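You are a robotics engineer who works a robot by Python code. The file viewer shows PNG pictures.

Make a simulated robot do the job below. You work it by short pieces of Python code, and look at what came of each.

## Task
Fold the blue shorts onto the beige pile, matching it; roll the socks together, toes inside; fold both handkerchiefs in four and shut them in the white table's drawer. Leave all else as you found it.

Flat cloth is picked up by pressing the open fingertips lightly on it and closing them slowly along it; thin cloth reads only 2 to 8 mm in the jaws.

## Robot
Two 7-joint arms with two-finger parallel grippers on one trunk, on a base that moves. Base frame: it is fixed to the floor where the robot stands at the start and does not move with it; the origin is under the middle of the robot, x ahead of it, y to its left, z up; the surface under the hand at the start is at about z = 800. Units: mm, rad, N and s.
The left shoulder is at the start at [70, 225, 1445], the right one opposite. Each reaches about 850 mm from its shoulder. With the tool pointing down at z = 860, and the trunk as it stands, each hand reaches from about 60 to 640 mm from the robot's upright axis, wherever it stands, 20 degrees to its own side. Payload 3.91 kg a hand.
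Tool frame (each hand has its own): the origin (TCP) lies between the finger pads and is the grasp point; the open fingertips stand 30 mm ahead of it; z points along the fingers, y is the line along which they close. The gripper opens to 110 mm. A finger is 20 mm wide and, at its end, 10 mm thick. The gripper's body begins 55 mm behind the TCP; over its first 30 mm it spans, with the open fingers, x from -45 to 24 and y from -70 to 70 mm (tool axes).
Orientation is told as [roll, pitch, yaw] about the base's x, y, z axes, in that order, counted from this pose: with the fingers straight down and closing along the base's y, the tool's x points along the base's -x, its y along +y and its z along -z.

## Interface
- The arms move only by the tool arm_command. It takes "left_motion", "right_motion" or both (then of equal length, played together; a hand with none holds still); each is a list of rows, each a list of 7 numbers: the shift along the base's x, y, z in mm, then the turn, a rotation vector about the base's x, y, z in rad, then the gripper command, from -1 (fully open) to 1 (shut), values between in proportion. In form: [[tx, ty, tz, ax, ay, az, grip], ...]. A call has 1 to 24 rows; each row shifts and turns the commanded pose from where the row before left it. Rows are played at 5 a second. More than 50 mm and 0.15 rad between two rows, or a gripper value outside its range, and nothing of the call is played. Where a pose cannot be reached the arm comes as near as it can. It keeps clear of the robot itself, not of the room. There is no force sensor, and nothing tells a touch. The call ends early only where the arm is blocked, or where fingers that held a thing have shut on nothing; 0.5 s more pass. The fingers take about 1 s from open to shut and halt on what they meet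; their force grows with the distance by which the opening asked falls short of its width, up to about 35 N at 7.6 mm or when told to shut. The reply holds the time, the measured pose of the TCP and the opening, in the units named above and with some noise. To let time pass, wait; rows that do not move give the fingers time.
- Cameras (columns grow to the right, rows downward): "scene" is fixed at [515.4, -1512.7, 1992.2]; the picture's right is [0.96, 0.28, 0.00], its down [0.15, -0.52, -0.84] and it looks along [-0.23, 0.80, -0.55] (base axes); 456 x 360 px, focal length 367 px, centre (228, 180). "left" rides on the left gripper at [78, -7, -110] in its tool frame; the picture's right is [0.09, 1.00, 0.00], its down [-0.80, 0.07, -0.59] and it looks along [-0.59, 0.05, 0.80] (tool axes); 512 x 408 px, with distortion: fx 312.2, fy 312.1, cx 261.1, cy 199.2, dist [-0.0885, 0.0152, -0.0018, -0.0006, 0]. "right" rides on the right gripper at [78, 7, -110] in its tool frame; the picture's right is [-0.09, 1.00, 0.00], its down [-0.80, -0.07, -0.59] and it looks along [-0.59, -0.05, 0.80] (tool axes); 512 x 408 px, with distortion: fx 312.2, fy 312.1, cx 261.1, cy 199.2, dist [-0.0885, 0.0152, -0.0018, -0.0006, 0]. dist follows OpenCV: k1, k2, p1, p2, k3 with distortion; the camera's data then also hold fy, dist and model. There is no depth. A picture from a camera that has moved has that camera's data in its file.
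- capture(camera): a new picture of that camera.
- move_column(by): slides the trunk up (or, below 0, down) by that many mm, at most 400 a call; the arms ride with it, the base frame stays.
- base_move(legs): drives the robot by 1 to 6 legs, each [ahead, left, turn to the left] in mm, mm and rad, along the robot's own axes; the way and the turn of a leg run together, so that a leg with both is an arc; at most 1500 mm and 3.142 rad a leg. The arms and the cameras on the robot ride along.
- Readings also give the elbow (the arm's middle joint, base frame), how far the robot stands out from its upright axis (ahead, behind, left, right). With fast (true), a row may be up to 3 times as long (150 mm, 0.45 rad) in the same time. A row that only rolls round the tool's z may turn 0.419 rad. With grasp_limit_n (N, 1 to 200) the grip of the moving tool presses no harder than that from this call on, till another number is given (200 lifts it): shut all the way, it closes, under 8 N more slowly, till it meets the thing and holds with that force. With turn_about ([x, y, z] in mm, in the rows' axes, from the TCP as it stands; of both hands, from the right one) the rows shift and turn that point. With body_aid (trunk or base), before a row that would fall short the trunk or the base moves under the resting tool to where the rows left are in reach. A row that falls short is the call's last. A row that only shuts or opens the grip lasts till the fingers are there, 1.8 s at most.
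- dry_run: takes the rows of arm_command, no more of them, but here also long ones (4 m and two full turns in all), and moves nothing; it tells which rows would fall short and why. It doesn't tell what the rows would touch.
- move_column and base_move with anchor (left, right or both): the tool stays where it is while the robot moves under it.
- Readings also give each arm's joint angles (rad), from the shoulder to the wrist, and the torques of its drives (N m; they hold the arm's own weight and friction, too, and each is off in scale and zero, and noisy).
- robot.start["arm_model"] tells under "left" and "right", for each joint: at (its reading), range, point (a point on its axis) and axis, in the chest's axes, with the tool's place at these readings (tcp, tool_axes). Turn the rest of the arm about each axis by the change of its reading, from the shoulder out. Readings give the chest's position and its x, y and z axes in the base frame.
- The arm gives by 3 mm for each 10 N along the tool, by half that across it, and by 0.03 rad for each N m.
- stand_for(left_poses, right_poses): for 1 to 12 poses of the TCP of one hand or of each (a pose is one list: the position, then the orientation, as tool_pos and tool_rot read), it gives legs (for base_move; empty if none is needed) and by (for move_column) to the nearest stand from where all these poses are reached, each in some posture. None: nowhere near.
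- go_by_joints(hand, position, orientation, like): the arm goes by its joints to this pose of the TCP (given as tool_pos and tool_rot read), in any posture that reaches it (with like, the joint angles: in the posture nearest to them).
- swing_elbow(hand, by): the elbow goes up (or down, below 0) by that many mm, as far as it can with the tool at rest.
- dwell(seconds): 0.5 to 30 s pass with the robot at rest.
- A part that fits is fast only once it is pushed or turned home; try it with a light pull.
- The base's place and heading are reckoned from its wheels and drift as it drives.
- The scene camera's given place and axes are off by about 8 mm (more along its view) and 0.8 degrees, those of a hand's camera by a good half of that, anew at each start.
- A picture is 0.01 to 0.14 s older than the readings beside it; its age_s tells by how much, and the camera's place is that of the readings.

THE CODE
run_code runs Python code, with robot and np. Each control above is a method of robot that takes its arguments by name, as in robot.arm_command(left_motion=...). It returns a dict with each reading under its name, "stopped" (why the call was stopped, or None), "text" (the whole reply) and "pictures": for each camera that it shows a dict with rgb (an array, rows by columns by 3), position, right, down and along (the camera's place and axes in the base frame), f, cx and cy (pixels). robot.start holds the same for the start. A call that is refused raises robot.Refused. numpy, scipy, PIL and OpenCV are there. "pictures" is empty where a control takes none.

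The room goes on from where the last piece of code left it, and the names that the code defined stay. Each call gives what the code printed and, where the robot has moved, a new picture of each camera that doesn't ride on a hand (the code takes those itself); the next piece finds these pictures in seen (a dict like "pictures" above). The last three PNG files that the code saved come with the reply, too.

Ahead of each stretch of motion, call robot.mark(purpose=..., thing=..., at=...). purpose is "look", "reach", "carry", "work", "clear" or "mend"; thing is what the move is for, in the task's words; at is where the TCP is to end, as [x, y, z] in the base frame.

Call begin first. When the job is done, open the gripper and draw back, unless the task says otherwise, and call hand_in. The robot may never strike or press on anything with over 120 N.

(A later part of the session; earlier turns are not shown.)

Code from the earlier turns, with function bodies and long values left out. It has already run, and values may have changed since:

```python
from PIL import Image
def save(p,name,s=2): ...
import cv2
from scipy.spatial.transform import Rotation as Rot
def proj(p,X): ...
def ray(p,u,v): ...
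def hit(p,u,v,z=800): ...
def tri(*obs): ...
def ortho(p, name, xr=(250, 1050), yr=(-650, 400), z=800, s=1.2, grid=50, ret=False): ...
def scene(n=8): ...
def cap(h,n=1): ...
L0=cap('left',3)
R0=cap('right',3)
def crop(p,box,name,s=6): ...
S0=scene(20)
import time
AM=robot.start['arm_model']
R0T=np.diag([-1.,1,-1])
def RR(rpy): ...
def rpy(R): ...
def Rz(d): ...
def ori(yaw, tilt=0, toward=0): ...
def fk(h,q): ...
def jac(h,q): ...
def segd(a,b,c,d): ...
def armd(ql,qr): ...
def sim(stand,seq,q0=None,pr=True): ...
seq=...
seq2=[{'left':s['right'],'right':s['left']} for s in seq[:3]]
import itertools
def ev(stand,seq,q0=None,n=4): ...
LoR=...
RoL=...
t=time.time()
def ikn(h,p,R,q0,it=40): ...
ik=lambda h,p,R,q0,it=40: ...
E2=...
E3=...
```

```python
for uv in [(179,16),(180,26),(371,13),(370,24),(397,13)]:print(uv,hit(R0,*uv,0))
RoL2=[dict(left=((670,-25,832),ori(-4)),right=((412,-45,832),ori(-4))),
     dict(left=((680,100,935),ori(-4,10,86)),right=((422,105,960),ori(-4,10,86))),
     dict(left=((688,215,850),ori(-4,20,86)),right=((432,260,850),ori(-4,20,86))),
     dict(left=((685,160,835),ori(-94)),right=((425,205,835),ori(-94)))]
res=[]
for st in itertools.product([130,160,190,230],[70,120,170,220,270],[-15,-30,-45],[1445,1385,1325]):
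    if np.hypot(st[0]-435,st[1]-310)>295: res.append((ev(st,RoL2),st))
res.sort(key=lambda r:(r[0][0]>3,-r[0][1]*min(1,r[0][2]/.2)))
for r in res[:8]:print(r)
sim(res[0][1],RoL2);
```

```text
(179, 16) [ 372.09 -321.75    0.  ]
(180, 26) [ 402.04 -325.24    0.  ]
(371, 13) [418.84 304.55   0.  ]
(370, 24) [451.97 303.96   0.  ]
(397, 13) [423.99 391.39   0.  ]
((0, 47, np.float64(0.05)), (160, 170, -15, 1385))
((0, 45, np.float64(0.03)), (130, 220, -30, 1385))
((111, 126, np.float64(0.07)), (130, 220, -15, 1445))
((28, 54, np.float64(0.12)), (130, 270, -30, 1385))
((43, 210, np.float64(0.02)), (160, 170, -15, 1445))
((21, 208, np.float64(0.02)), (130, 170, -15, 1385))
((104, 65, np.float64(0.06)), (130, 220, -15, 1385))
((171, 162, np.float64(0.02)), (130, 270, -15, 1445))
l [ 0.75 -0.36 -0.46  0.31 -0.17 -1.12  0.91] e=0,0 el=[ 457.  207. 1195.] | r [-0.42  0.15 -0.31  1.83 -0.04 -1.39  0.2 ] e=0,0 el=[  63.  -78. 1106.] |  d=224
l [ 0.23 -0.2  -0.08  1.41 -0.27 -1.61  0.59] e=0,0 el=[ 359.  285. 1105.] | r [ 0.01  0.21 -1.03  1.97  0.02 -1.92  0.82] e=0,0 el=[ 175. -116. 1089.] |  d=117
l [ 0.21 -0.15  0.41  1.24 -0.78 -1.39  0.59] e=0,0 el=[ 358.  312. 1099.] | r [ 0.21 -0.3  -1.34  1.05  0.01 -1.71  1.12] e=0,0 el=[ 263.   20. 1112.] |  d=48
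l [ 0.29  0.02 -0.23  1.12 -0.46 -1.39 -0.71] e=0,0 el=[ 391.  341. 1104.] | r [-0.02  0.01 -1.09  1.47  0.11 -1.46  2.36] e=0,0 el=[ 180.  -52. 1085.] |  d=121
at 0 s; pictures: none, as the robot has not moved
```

```python
HS=('left','right')
last=robot.start
cmd={}
def G(gap): return float(np.clip(1-gap/55,-1,1))
def sync(r,hs=HS):
    for h in hs:
        cmd[h]=[np.array(r[h+'_tool_pos'],float),RR(r[h+'_tool_rot']),cmd[h][2] if h in cmd else -1.]
sync(last)
def show(r):
    global last;last=r
    print('t',r['time_s'],'stopped',r['stopped'],'base',r['robot x, y, heading'],'chest',r['chest position'])
    for h in HS:
        p=np.array(r[h+'_tool_pos']);R=RR(r[h+'_tool_rot'])
        print(' ',h,p,'rpy',np.degrees(r[h+'_tool_rot']).round(1),'gap',r[h+'_finger_gap'],'err',(p-cmd[h][0]).round(1),round(np.degrees(Rot.from_matrix(R@cmd[h][1].T).magnitude()),1),'q',np.array(r[h+'_joint angles']),'tq',np.array(r[h+'_joint torques']))
def mkrows(wps,v=45,w=.14,start=None):
    # wps: {hand:[(pos,R,grip[,min rows]),...]}; None keeps the value
    cur={h:list((start or cmd)[h]) for h in wps};rows={h:[] for h in wps}
    for i in range(max(len(x) for x in wps.values())):
        seg={};n=1
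        for h in wps:
            wp=wps[h][i] if i<len(wps[h]) and wps[h][i] is not None else (None,None,None)
            p=cur[h][0] if wp[0] is None else np.array(wp[0],float);R=cur[h][1] if wp[1] is None else wp[1];g=cur[h][2] if wp[2] is None else wp[2]
            rv=Rot.from_matrix(R@cur[h][1].T).as_rotvec();seg[h]=(p,R,g,rv)
            n=max(n,int(np.ceil(np.linalg.norm(p-cur[h][0])/v-1e-6)),int(np.ceil(np.linalg.norm(rv)/w-1e-6)),wp[3] if len(wp)>3 else 1)
        for h in wps:
            p,R,g,rv=seg[h]
            for k in range(n): rows[h].append([*map(float,(p-cur[h][0])/n),*map(float,rv/n),float(cur[h][2]+(g-cur[h][2])*(k+1)/n)])
            cur[h]=[p,R,g]
    return rows
def play(rows,quiet=False,**kw):
    N=len(next(iter(rows.values())));nc=int(np.ceil(N/24));b=np.linspace(0,N,nc+1).round().astype(int)
    for i,j in zip(b[:-1],b[1:]):
        r=robot.arm_command(**{h+'_motion':rows[h][i:j] for h in rows},**kw)
        for h in rows:
            for x in rows[h][i:j]:
                cmd[h]=[cmd[h][0]+x[:3],Rot.from_rotvec(x[3:6]).as_matrix()@cmd[h][1],x[6]]
        if r['stopped']:
            print('STOPPED',r['text']);show(r);sync(r,rows.keys());return r
    global last;last=r
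    if not quiet:show(r)
    return r
def go(v=45,w=.14,quiet=False,kw={},**wps): return play(mkrows(wps,v,w),quiet,**kw)
def dry(v=45,w=.14,**wps):
    rows=mkrows(wps,v,w)
    if len(next(iter(rows.values())))>24: rows=mkrows({h:[x[:3] if x is not None else None for x in wps[h]] for h in wps},1e4,10)
    r=robot.dry_run(**{h+'_motion':rows[h] for h in rows});print(r['text']);return r
def base_to(x,y,hd,**kw):
    bx,by,h0=last['robot x, y, heading'];d=Rz(-np.degrees(h0))@[x-bx,y-by,0];dt=np.radians(hd)-h0
    if abs(dt)>1e-3:
        s,c=np.sin(dt)/dt,(1-np.cos(dt))/dt;d=np.linalg.solve([[s,-c],[c,s]],d[:2])
    r=robot.base_move(legs=[[float(d[0]),float(d[1]),float(dt)]],**kw);sync(r);show(r)
    if r['stopped']:print(r['text'])
    return r
def mark(p,t,at): robot.mark(purpose=p,thing=t,at=[float(a) for a in at])
mark('reach','blue shorts',[592,-92,1040])
r=base_to(220,-40,0)
L1=cap('left',3);R1=cap('right',3)
save(L1,'l.png');save(R1,'r.png');ortho(R1,'o.png',xr=(450,900),yr=(-400,200),z=835,s=2)
```

```text
t 2.2 stopped None base [220.3, -37.9, -0.002] chest [224.4, -37.3, 1444.8]
  left [737.4 292.3 988.2] rpy [-0.2  0.   0. ] gap 110.0 err [0. 0. 0.] 0.0 q [ 0.26  0.05  0.29  1.42 -0.27 -1.68 -0.03] tq [12.48  3.02 -0.54  7.8   0.07  0.02  0.03]
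  right [ 591.7  -91.7 1040.7] rpy [-0.1  0.  -0.2] gap 110.0 err [0. 0. 0.] 0.0 q [-0.07  0.04 -0.52  1.96  0.   -1.87  0.52] tq [ 7.98 -3.49 -0.07  7.12 -0.08  0.08 -0.03]
at 2 s; pictures: scene, l.png, r.png, o.png
```

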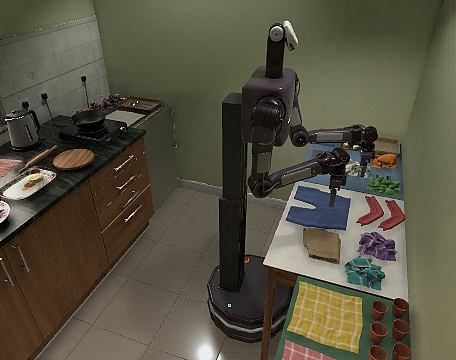

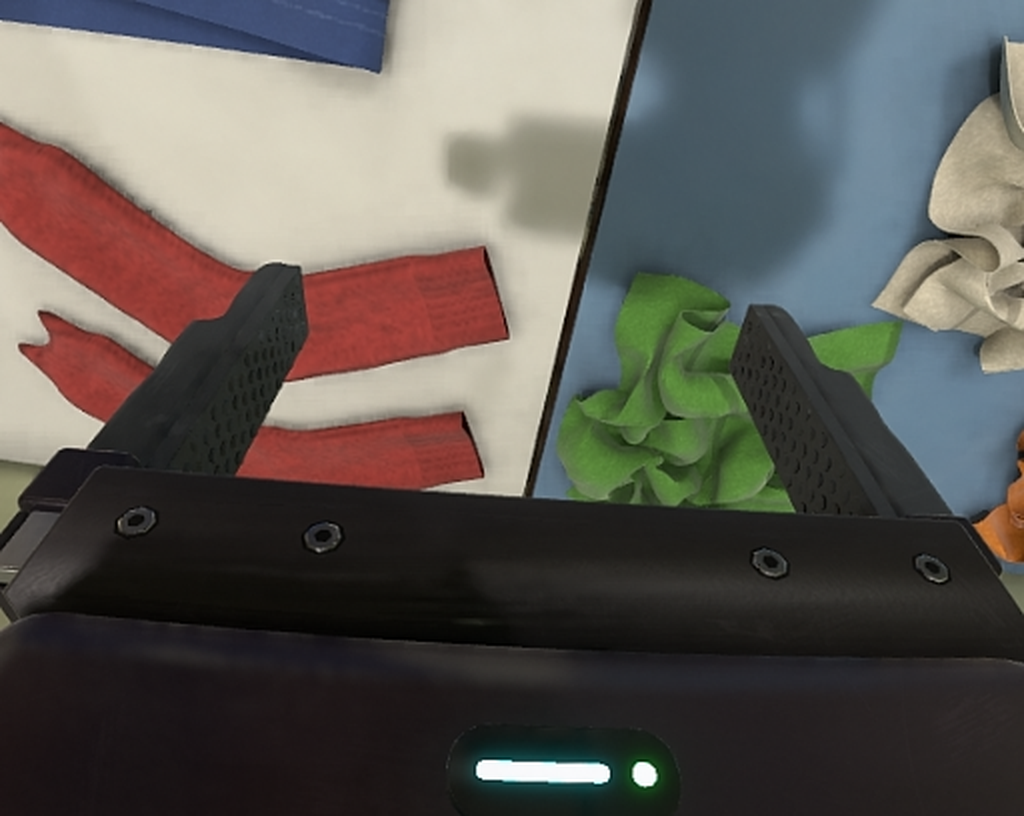

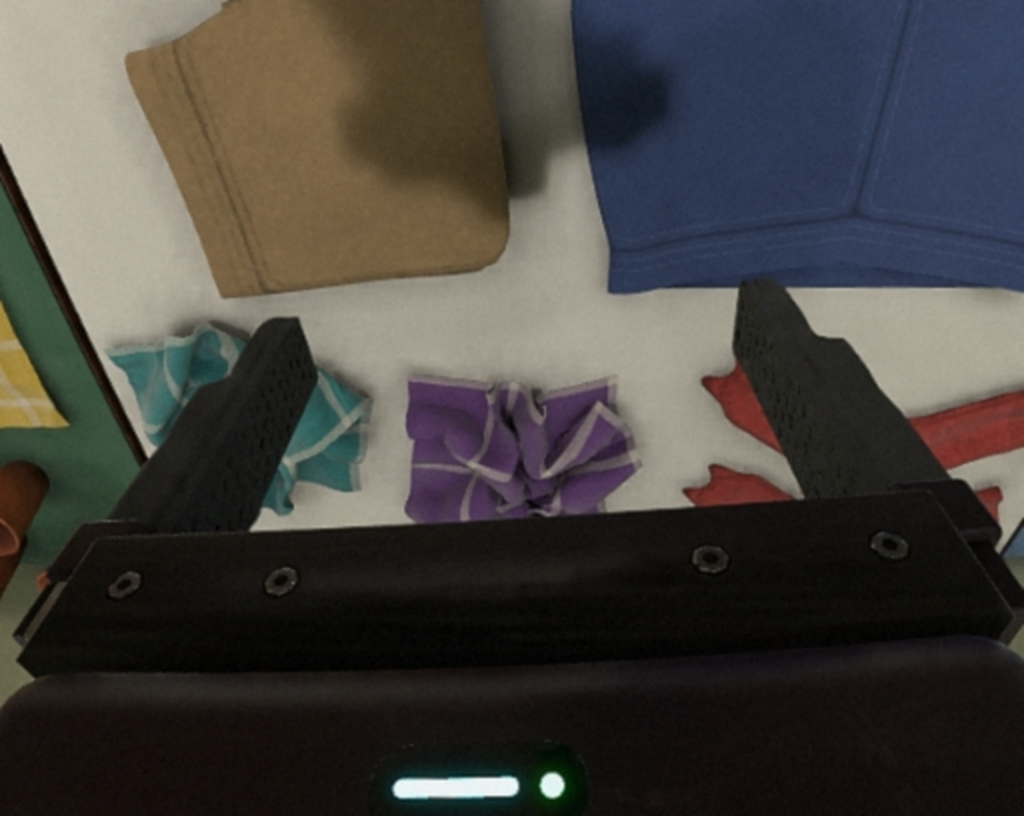

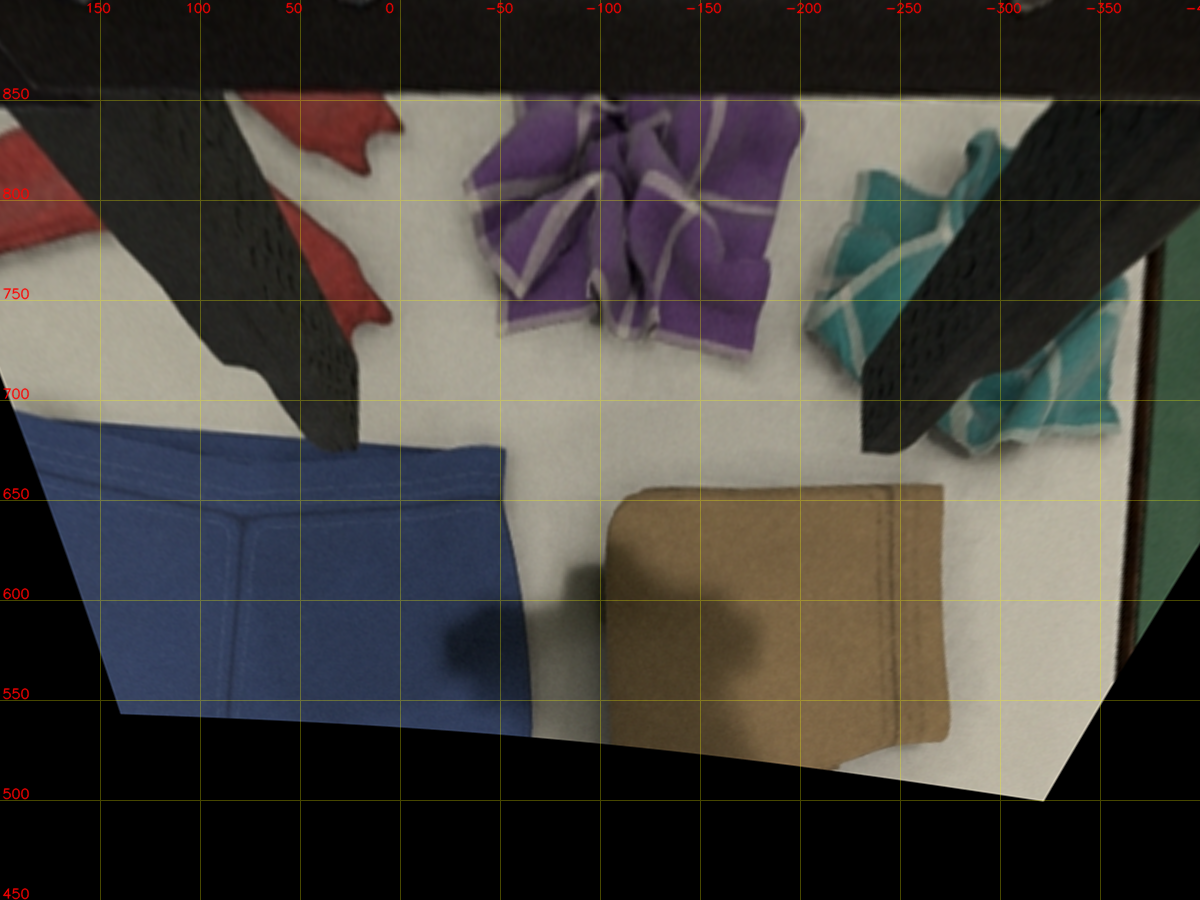

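```python
print('waist L corner',tri((L0,162.5,231),(L1,190.5,36)))
print('waist centre seam',tri((L0,44,181),(R0,371,247),(R1,428,107)))
print('far toe tip a',tri((L1,19.5,155.5),(R1,356,232.5)))
print('far toe tip b',tri((L1,10,173),(R1,341.5,245.5)))
def mosaic(ps,name,xr,yr,z,s=2,masks=None):
    ims=[]
    for p in ps:
        q=dict(p);im=p['rgb'].copy();im[228:]=0;q['rgb']=im
        ims.append(ortho(q,None,xr,yr,z,s,ret=True).astype(float))
    w=[(i.sum(-1)>130)[...,None] for i in ims]
    o=(sum(i*k for i,k in zip(ims,w))/np.maximum(1,sum(w))).astype(np.uint8)
    for x in range(int(np.ceil(xr[0]/50)*50),xr[1],50):
        i=int((xr[1]-x)*s);o[i]=o[i]*.6+np.array([100,100,0]);cv2.putText(o,str(x),(2,i-2),0,.45,(255,0,0),1,cv2.LINE_AA)
    for y in range(int(np.ceil(yr[0]/50)*50),yr[1],50):
        j=int((yr[1]-y)*s);o[:,j]=o[:,j]*.6+np.array([100,100,0]);cv2.putText(o,str(y),(j-15,12),0,.42,(255,0,0),1,cv2.LINE_AA)
    Image.fromarray(o).save(name)
mosaic([L0,L1,R0,R1],'o.png',(340,1000),(-400,380),805,2)
```

```text
waist L corner (array([705.3 , 228.83, 815.06]), [array([1.4, 0.1]), array([-2. , -0.5])])
waist centre seam (array([649.92,  92.77, 809.24]), [array([-0.1,  2.1]), array([ 0.4, -0.6]), array([-0.7, -1.2])])
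far toe tip a (array([841.99,  28.18, 803.47]), [array([-0.4,  1.3]), array([ 0.2, -1. ])])
far toe tip b (array([866.43,   7.61, 804.28]), [array([-0.5,  1.4]), array([ 0.1, -1.1])])
Traceback (most recent call last):
  File "code9", line 18, in <module>
    mosaic([L0,L1,R0,R1],'o.png',(340,1000),(-400,380),805,2)
    ~~~~~~^^^^^^^^^^^^^^^^^^^^^^^^^^^^^^^^^^^^^^^^^^^^^^^^^^^
  File "code9", line 16, in mosaic
    j=int((yr[1]-y)*s);o[:,j]=o[:,j]*.6+np.array([100,100,0]);cv2.putText(o,str(y),(j-15,12),0,.42,(255,0,0),1,cv2.LINE_AA)
                              ~^^^^^
IndexError: index 1560 is out of bounds for axis 1 with size 1560
at 2 s; pictures: none, as the robot has not moved
```

```python
def mosaic(ps,name,xr,yr,z,s=2):
    ims=[]
    for p in ps:
        q=dict(p);im=p['rgb'].copy();im[232:]=0;q['rgb']=im
        ims.append(ortho(q,None,xr,yr,z,s,ret=True).astype(float))
    w=[(i.max(-1)>75)[...,None] for i in ims]
    o=(sum(i*k for i,k in zip(ims,w))/np.maximum(1,sum(w))).astype(np.uint8)
    for x in range(int(np.floor(xr[0]/50)*50+50),xr[1],50):
        i=int((xr[1]-x)*s);o[i]=o[i]*.6+np.array([100,100,0]);cv2.putText(o,str(x),(2,i-2),0,.45,(255,0,0),1,cv2.LINE_AA)
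    for y in range(int(np.floor(yr[0]/50)*50+50),yr[1],50):
        j=int((yr[1]-y)*s);o[:,j]=o[:,j]*.6+np.array([100,100,0]);cv2.putText(o,str(y),(j-15,12),0,.42,(255,0,0),1,cv2.LINE_AA)
    Image.fromarray(o).save(name)
mosaic([L0,L1,R0,R1],'o.png',(340,1000),(-400,380),806,2)
```

```text
at 2 s; pictures: o.png
```

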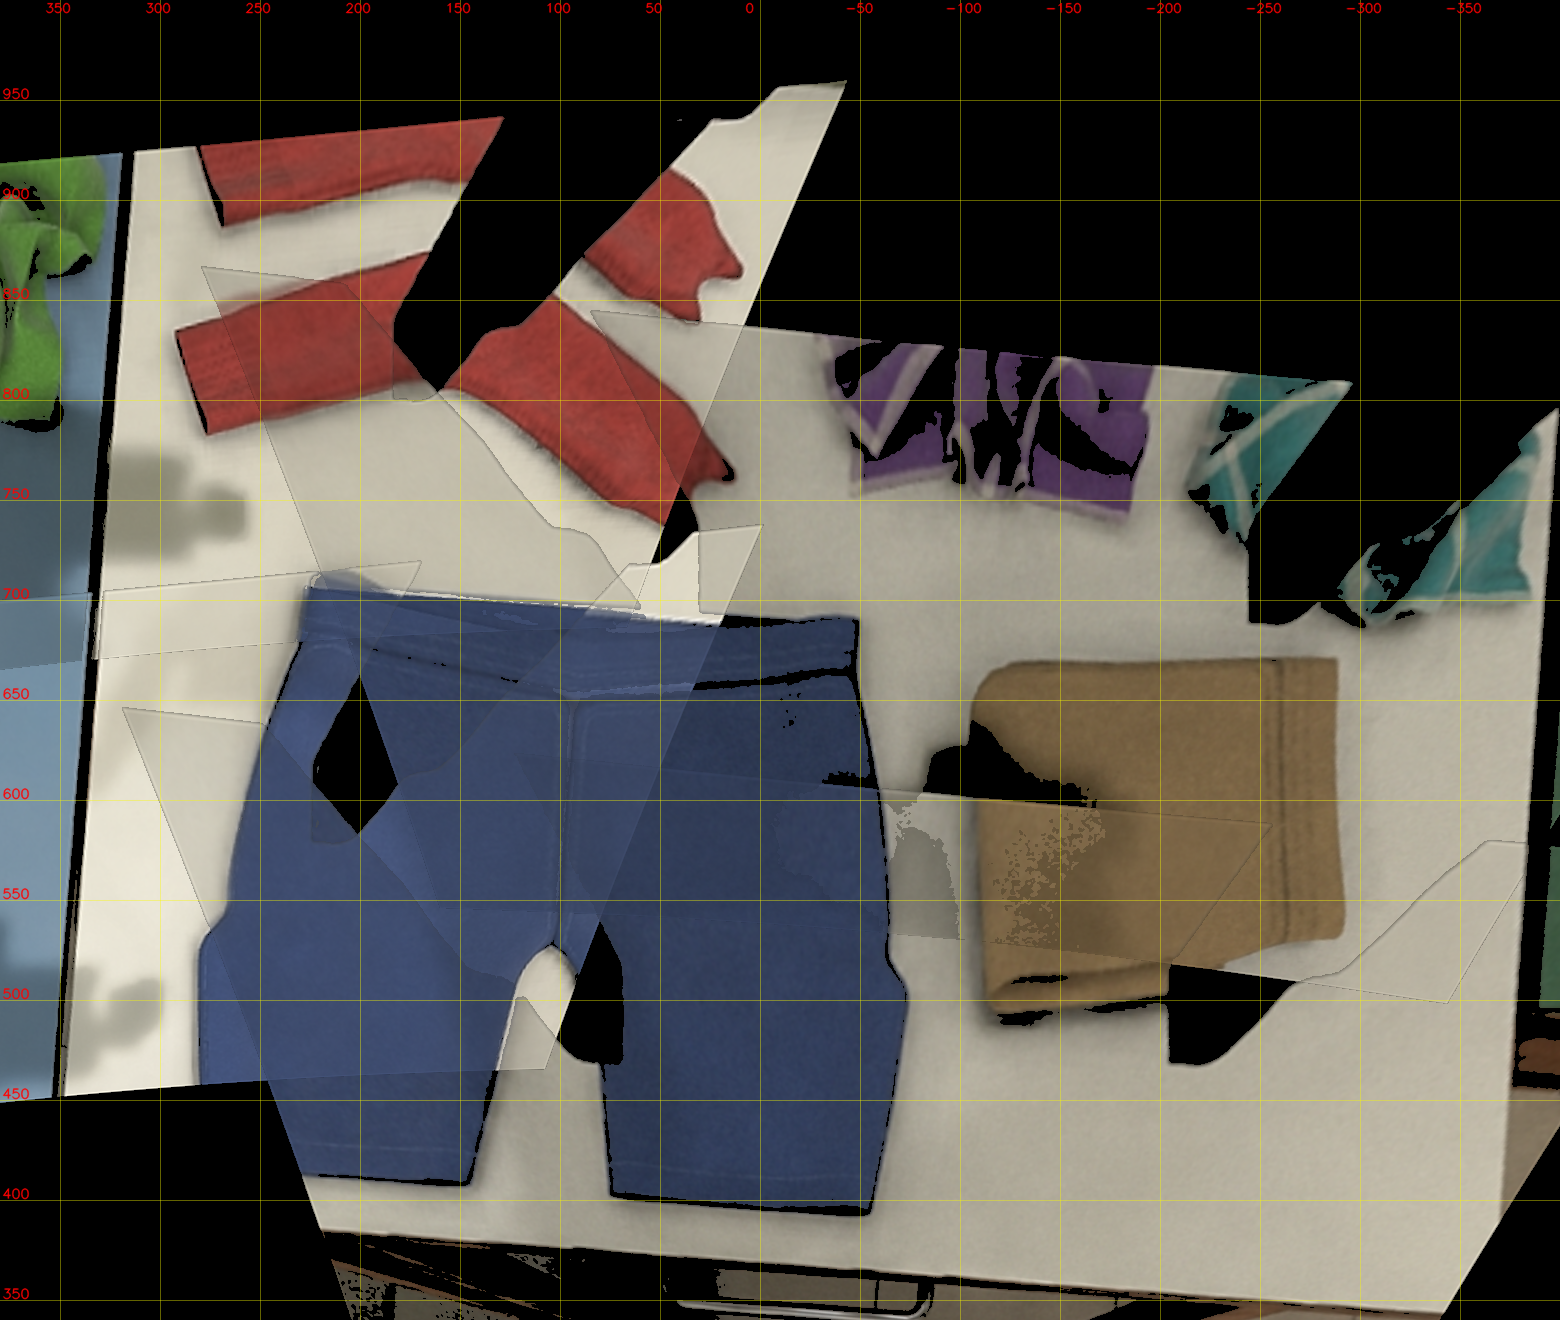

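```python
mark('reach','blue shorts',[439,257,875])
r=base_to(222,-40,40)
wp=dict(left=[((439,257,875),ori(-4),G(48))],right=[((677,209,875),ori(-4),G(48))])
dry(**wp)
fold=dict(left=[((439,257,831),ori(-4),1),((428,110,950),ori(-4,12,-94),1),((419,-20,850),ori(-4,25,-94),1)],right=[((677,209,831),ori(-4),1),((669,90,930),ori(-4,12,-94),1),((662,-12,850),ori(-4,25,-94),1)])
dry(**fold)
```

```text
t 4.9 stopped None base [226.2, -45.0, 0.715] chest [226.7, -37.0, 1444.8]
  left [395.4 548.5 987.1] rpy [-0.1  0.1 41.1] gap 110.0 err [0. 0. 0.] 0.0 q [ 0.26  0.05  0.29  1.41 -0.27 -1.68 -0.03] tq [12.1   2.33 -0.16  7.56 -0.05 -0.03 -0.01]
  right [ 539.   163.4 1039.6] rpy [ 0.   0.1 40.9] gap 110.0 err [0. 0. 0.] 0.0 q [-0.07  0.04 -0.52  1.96  0.   -1.87  0.52] tq [ 7.25 -3.27 -0.22  6.97 -0.04 -0.01  0.  ]
every row is in reach
left hand would fall short: row 17 (row 17: the arm would meet the robot's body; short by 9.0 mm and 0.017 rad; the last pose is in reach with the trunk moved by -50.0 mm; with body_aid the robot looks for a place from which the rows are in reach)
at 5 s; pictures: scene
```

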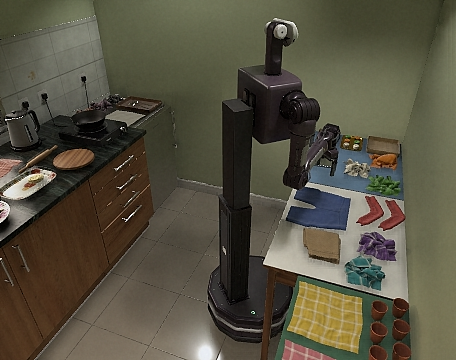

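```python
L2=cap('left',3);R2=cap('right',3)
save(R2,'r.png')
mosaic([R2],'o.png',(340,1000),(-100,480),806,2)
for t in (12,18,25):
  for yw in (-4,):
    fold=dict(left=[((439,257,831),ori(-4),1),((428,110,950),ori(-4,t/2,-94),1),((419,-15,850),ori(-4,t,-94),1),((417,-50,880),ori(-4,t,-94),1)],right=[((677,209,831),ori(-4),1),((669,90,930),ori(-4,12,-94),1),((662,-12,850),ori(-4,25,-94),1),((660,-50,880),ori(-4,25,-94),1)])
    print(t);dry(**fold)
```

```text
12
left hand would fall short: row 19 (row 19: the arm would meet the other arm; short by 4.0 mm and 0.0 rad; another posture of the arm reaches the last pose; with body_aid the robot looks for a place from which the rows are in reach)
18
left hand would fall short: row 19 (row 19: the arm would meet the other arm; short by 13.0 mm and 0.0 rad; another posture of the arm reaches the last pose; with body_aid the robot looks for a place from which the rows are in reach)
25
left hand would fall short: row 17, 18, 19 (row 17: the arm would meet the robot's body; short by 5.0 mm and 0.0 rad; no clear posture reaches the last pose from here; it does with the base -71.0 mm ahead and -71.0 to the left; it does with the tool turned by [-0.262, 0.017, 0.0] rad about the base axes; with body_aid the robot looks for a place from which the rows are in reach)
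at 5 s; pictures: scene, r.png, o.png
```

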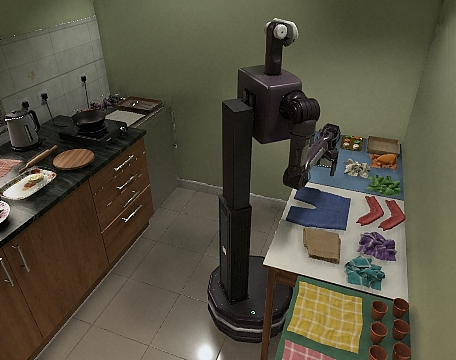

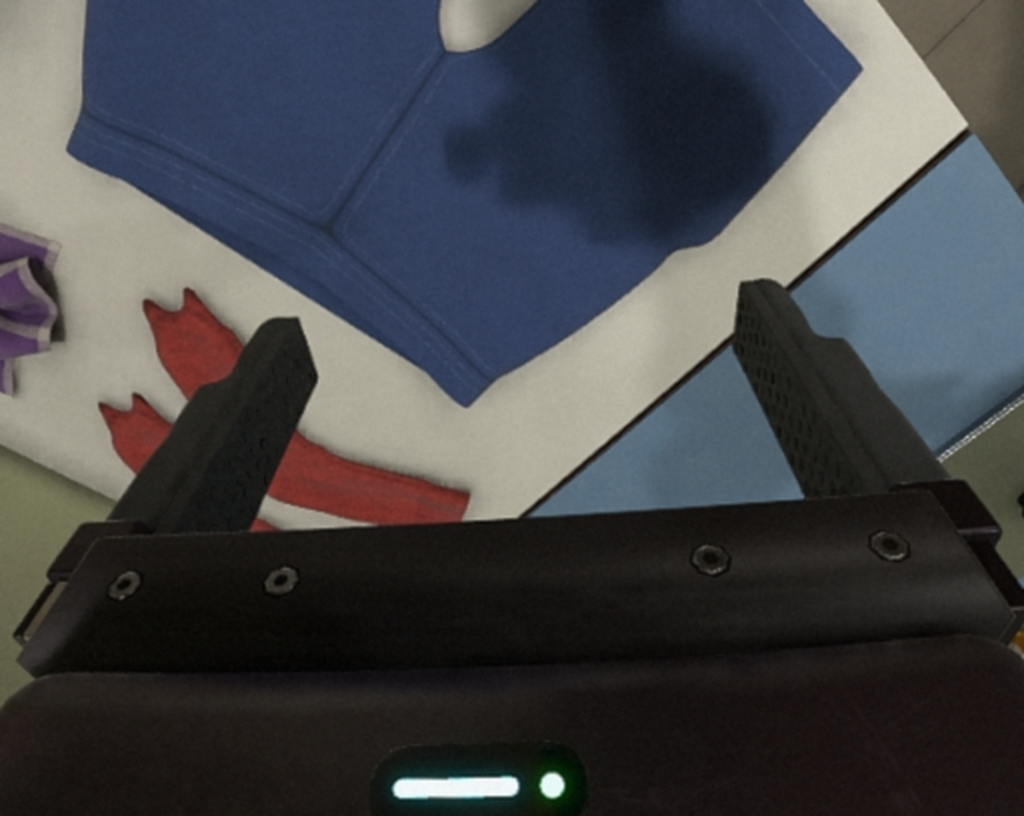

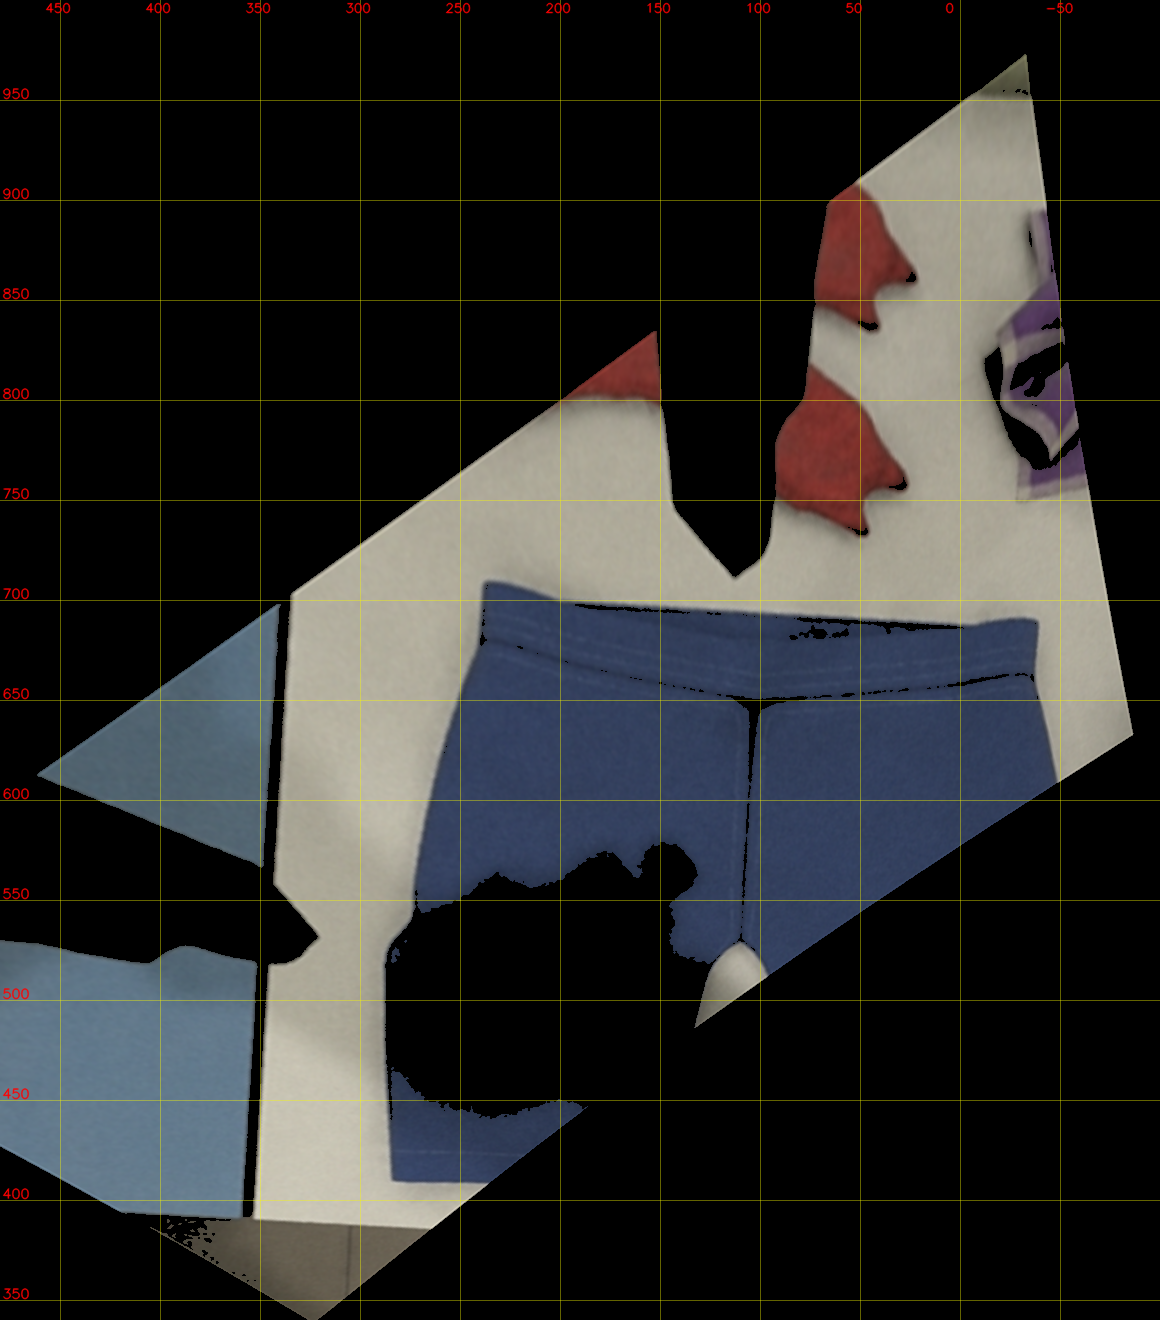

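```python
mark('reach','blue shorts',[436,266,870])
go(left=[((436,266,870),ori(-3),G(48))],right=[((677,219,870),ori(-3),G(48))])
L3=cap('left',3);R3=cap('right',3)
def overlay(p,pts,name,s=2,box=None):
    im=cv2.resize(p['rgb'],None,fx=s,fy=s,interpolation=cv2.INTER_CUBIC)
    for X in pts:
        if np.ndim(X)==1:
            u,v=(proj(p,X)+.5)*s-.5;cv2.drawMarker(im,(int(u),int(v)),(0,255,0),cv2.MARKER_CROSS,10,1)
        else:
            uv=((proj(p,X)+.5)*s-.5).round().astype(np.int32);cv2.polylines(im,[uv],True,(255,255,0),1,cv2.LINE_AA)
    if box: im=im[box[1]*s:box[3]*s,box[0]*s:box[2]*s]
    Image.fromarray(im).save(name)
def tips(p,R,gap):
    p=np.array(p,float)
    return [np.array([p+R@[x,sg*y,30] for x,y in((-10,gap/2),(10,gap/2),(10,gap/2+10),(-10,gap/2+10))]) for sg in(1,-1)]
def cur(h,r=None):
    r=r or last;return np.array(r[h+'_tool_pos']),RR(r[h+'_tool_rot']),r[h+'_finger_gap']
for h,p in(('left',L3),('right',R3)):
    c=cur(h);overlay(p,tips(*c)+tips(c[0]*[1,1,0]+[0,0,833],c[1],c[2]),h[0]+'.png',3,(80,0,440,270))
```

```text
t 7.5 stopped None base [226.2, -45.0, 0.715] chest [227.5, -37.9, 1444.8]
  left [437.  264.5 871.9] rpy [-0.3  0.  -2.8] gap 48.2 err [ 1.  -1.5  1.9] 0.3 q [-0.12  0.12 -0.41  1.56 -0.35 -1.38  0.  ] tq [ 5.95 -2.35  0.26  7.65 -0.01 -0.11  0.01]
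  right [677.  217.7 870.6] rpy [-0.1 -0.3 -2.9] gap 47.5 err [ 0.  -1.3  0.6] 0.3 q [ 0.29 -0.13 -0.24  1.02  0.24 -1.32  0.81] tq [13.53 -2.93 -1.08  7.23  0.   -0.03 -0.01]
at 8 s; pictures: scene, l.png, r.png
```

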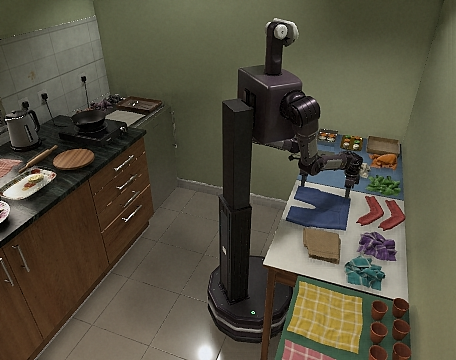

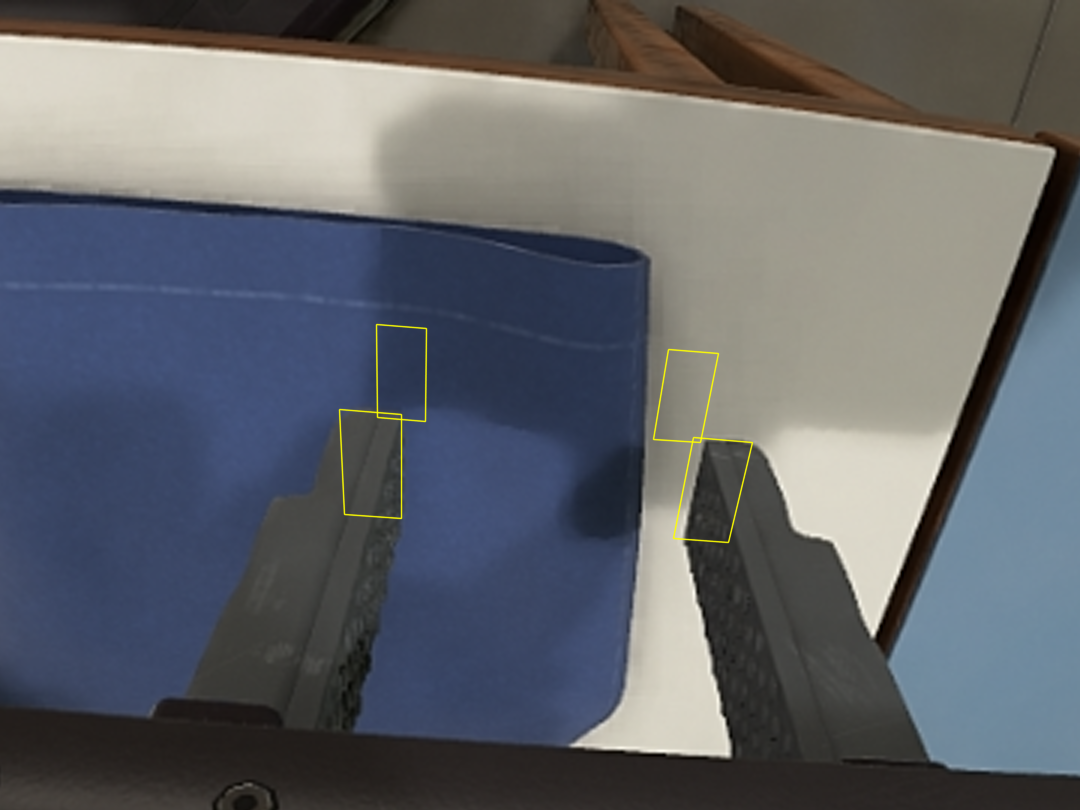

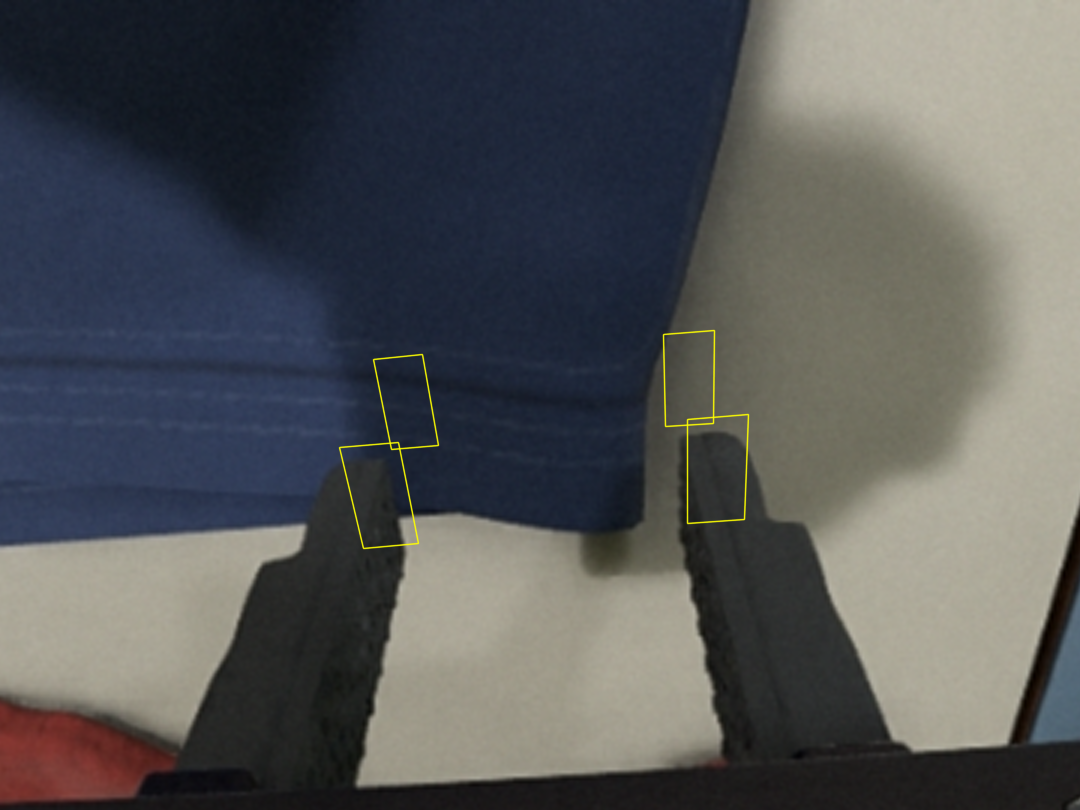

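```python
CORR={'right':(1.3,-2.8),'left':(-1.0,0.)}
def cap(h,n=2):
    ps=[robot.capture(camera=h)['pictures'][h] for _ in range(n)]
    p=dict(ps[-1]);p['rgb']=np.mean([q['rgb'] for q in ps],0).round().astype(np.uint8)
    p['position']=np.mean([q['position'] for q in ps],0)+CORR[h][0]*p['right']+CORR[h][1]*p['down'];return p
def rd(n=6):
    rs=[robot.capture(camera='scene') for _ in range(n)]
    return {k:np.mean([r[k] for r in rs],0) for k in rs[0] if k.endswith(('tool_pos','tool_rot','angles','torques','gap')) or k.startswith(('chest','robot x'))}
def force(h,a,b):
    J=jac(h,b[h+'_joint angles']);J[:3]/=1000
    dt=b[h+'_joint torques']-a[h+'_joint torques']
    return np.linalg.lstsq(J[:3].T,dt,rcond=None)[0]
mark('reach','blue shorts',[435,266,831])
go(left=[((435,266,837),None,None,2)],right=[((677,221,837),None,None,2)],quiet=True)
a=rd();print([(a[h+'_tool_pos'],a[h+'_joint torques']) for h in HS])
for z in (833,830.5):
    go(left=[((435,266,z),None,None)],right=[((677,221,z),None,None)],quiet=True)
    b=rd()
    for h in HS:print(z,h,b[h+'_tool_pos'],b[h+'_joint torques'],force(h,a,b))
def both(name='h.png',s=2,box=(60,0,460,270)):
    ps=[cap(h) for h in HS]
    ims=[cv2.resize(p['rgb'][box[1]:box[3],box[0]:box[2]],None,fx=s,fy=s,interpolation=cv2.INTER_CUBIC) for p in ps]
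    Image.fromarray(np.hstack(ims)).save(name);return ps
both()
```

```text
Traceback (most recent call last):
  File "code14", line 16, in <module>
    a=rd();print([(a[h+'_tool_pos'],a[h+'_joint torques']) for h in HS])
                   ~^^^^^^^^^^^^^^^
KeyError: 'left_tool_pos'
at 9 s; pictures: scene
```

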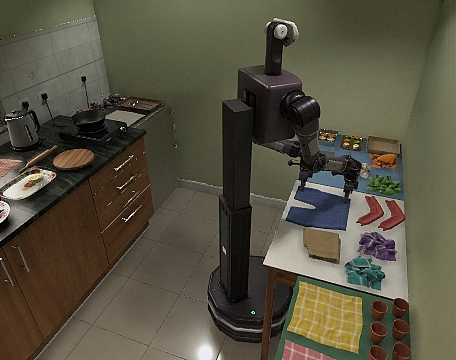

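```python
def force(h,a,b):
    J=jac(h,b[h+'_joint angles']);J[:3]/=1000
    dt=np.array(b[h+'_joint torques'])-a[h+'_joint torques']
    return np.linalg.lstsq(J[:3].T,dt,rcond=None)[0]
a=last;show(a)
for z in (833,830.5):
    b=go(left=[((435,266,z),None,None)],right=[((677,221,z),None,None)],quiet=True)
    for h in HS:print(z,h,b[h+'_tool_pos'],b[h+'_joint torques'],force(h,a,b))
def both(name='h.png',s=2,box=(60,0,460,270)):
    ps=[cap(h) for h in HS]
    ims=[cv2.resize(p['rgb'][box[1]:box[3],box[0]:box[2]],None,fx=s,fy=s,interpolation=cv2.INTER_CUBIC) for p in ps]
    Image.fromarray(np.hstack(ims)).save(name);return ps
both();
```

```text
t 8.6 stopped None base [226.2, -45.0, 0.715] chest [227.4, -38.1, 1444.8]
  left [435.3 264.  838.3] rpy [-0.3  0.  -2.8] gap 48.2 err [ 0.3 -2.   1.3] 0.3 q [-0.09  0.14 -0.46  1.44 -0.31 -1.28  0.01] tq [ 5.84 -1.48  0.98  7.3  -0.05 -0.06 -0.03]
  right [676.5 218.9 837.7] rpy [-0.1 -0.2 -2.9] gap 47.5 err [-0.5 -2.1  0.7] 0.2 q [ 0.34 -0.15 -0.21  0.85  0.21 -1.21  0.82] tq [14.49 -3.41 -1.06  6.7  -0.04  0.02 -0.03]
833 left [434.9, 264.0, 834.4] [6.17, -2.19, 0.97, 7.57, -0.13, -0.13, -0.01] [ 0.22 -0.78  0.57]
833 right [677.2, 219.4, 833.6] [13.98, -3.16, -0.94, 6.53, -0.03, 0.05, -0.02] [-0.18 -0.24 -0.7 ]
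830.5 left [434.7, 264.2, 832.6] [5.42, -2.07, 1.05, 6.45, -0.09, -0.15, -0.08] [ 0.78 -1.13 -3.17]
830.5 right [677.3, 219.8, 832.5] [13.47, -3.91, -1.27, 5.38, -0.1, 0.2, 0.04] [ 1.61  1.53 -5.01]
at 10 s; pictures: scene, h.png
```

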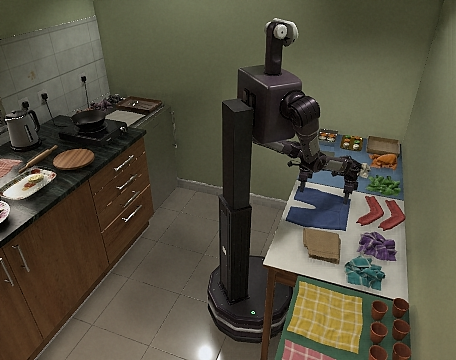

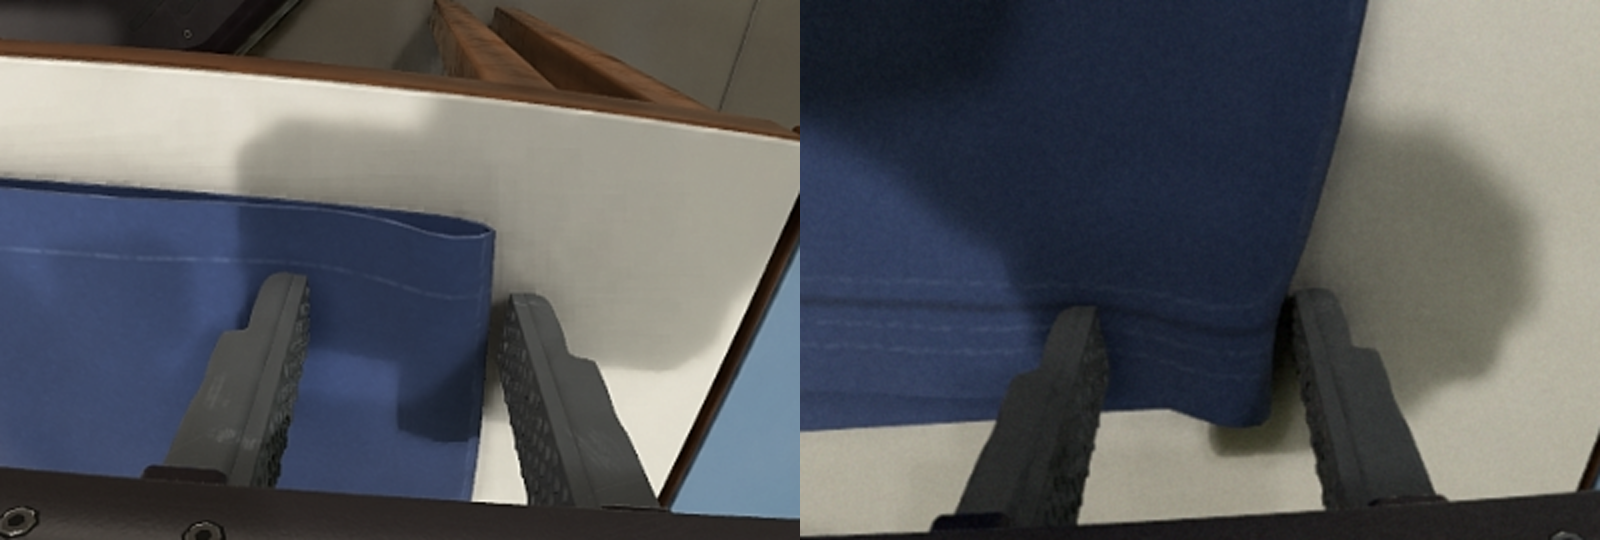

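```python
mark('work','blue shorts',[435,266,831])
go(left=[(None,None,G(14),6),(None,None,-1*-1,2)],right=[(None,None,G(14),6),(None,None,1,2)])
both();
```

```text
t 15.8 stopped None base [226.2, -45.0, 0.715] chest [226.9, -38.4, 1444.8]
  left [435.2 263.8 832.6] rpy [-0.3  0.  -3.2] gap 7.9 err [ 0.2 -2.2  2.1] 0.4 q [-0.08  0.14 -0.47  1.41 -0.31 -1.27  0.  ] tq [ 4.65 -1.4   0.93  6.45 -0.02 -0.31 -0.03]
  right [677.2 219.3 832.9] rpy [-0.1  0.  -2.9] gap 8.1 err [ 0.2 -1.7  2.4] 0.1 q [ 0.36 -0.15 -0.2   0.81  0.2  -1.19  0.82] tq [13.2  -2.61 -0.76  5.77  0.01  0.3  -0.02]
at 16 s; pictures: scene, h.png
```

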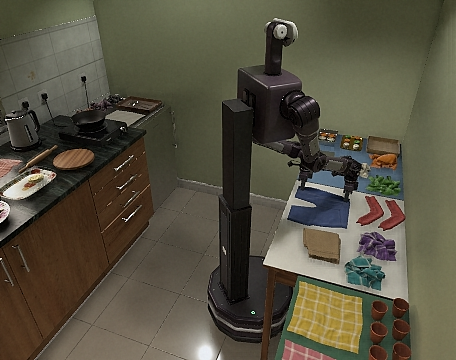

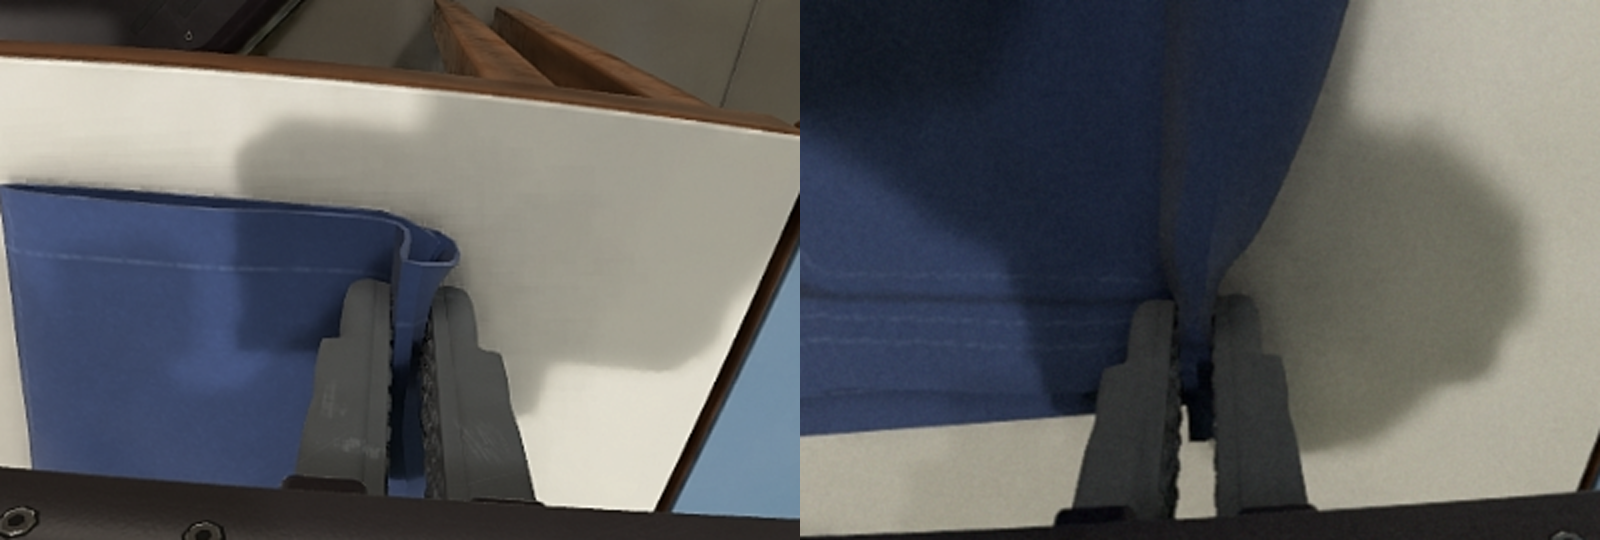

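```python
show(last); print(cmd)
S1=scene(10)
def sortho(p,name,xr=(330,1000),yr=(-400,380),z=805,s=1.6):
    q=dict(p);q['position']=p['position']+SOFF;ortho(q,name,xr,yr,z,s)
SOFF=np.array([2.,-8,0])
sortho(S0,'a.png',xr=(340,760),yr=(-300,380),s=2);sortho(S1,'b.png',xr=(340,760),yr=(-300,380),s=2)
L4=cap('left');R4=cap('right')
Image.fromarray(np.hstack([L4['rgb'],R4['rgb']])).resize((1536,612),Image.LANCZOS).save('h.png')
```

```text
t 15.8 stopped None base [226.2, -45.0, 0.715] chest [226.9, -38.4, 1444.8]
  left [435.2 263.8 832.6] rpy [-0.3  0.  -3.2] gap 7.9 err [ 0.2 -2.2  2.1] 0.4 q [-0.08  0.14 -0.47  1.41 -0.31 -1.27  0.  ] tq [ 4.65 -1.4   0.93  6.45 -0.02 -0.31 -0.03]
  right [677.2 219.3 832.9] rpy [-0.1  0.  -2.9] gap 8.1 err [ 0.2 -1.7  2.4] 0.1 q [ 0.36 -0.15 -0.2   0.81  0.2  -1.19  0.82] tq [13.2  -2.61 -0.76  5.77  0.01  0.3  -0.02]
{'left': [array([435. , 266. , 830.5]), array([[-1.  ,  0.05, -0.  ],
       [ 0.05,  1.  , -0.  ],
       [-0.  ,  0.  , -1.  ]]), 1.0], 'right': [array([677. , 221. , 830.5]), array([[-1.  ,  0.05, -0.  ],
       [ 0.05,  1.  ,  0.  ],
       [-0.  , -0.  , -1.  ]]), 1.0]}
at 16 s; pictures: a.png, b.png, h.png
```

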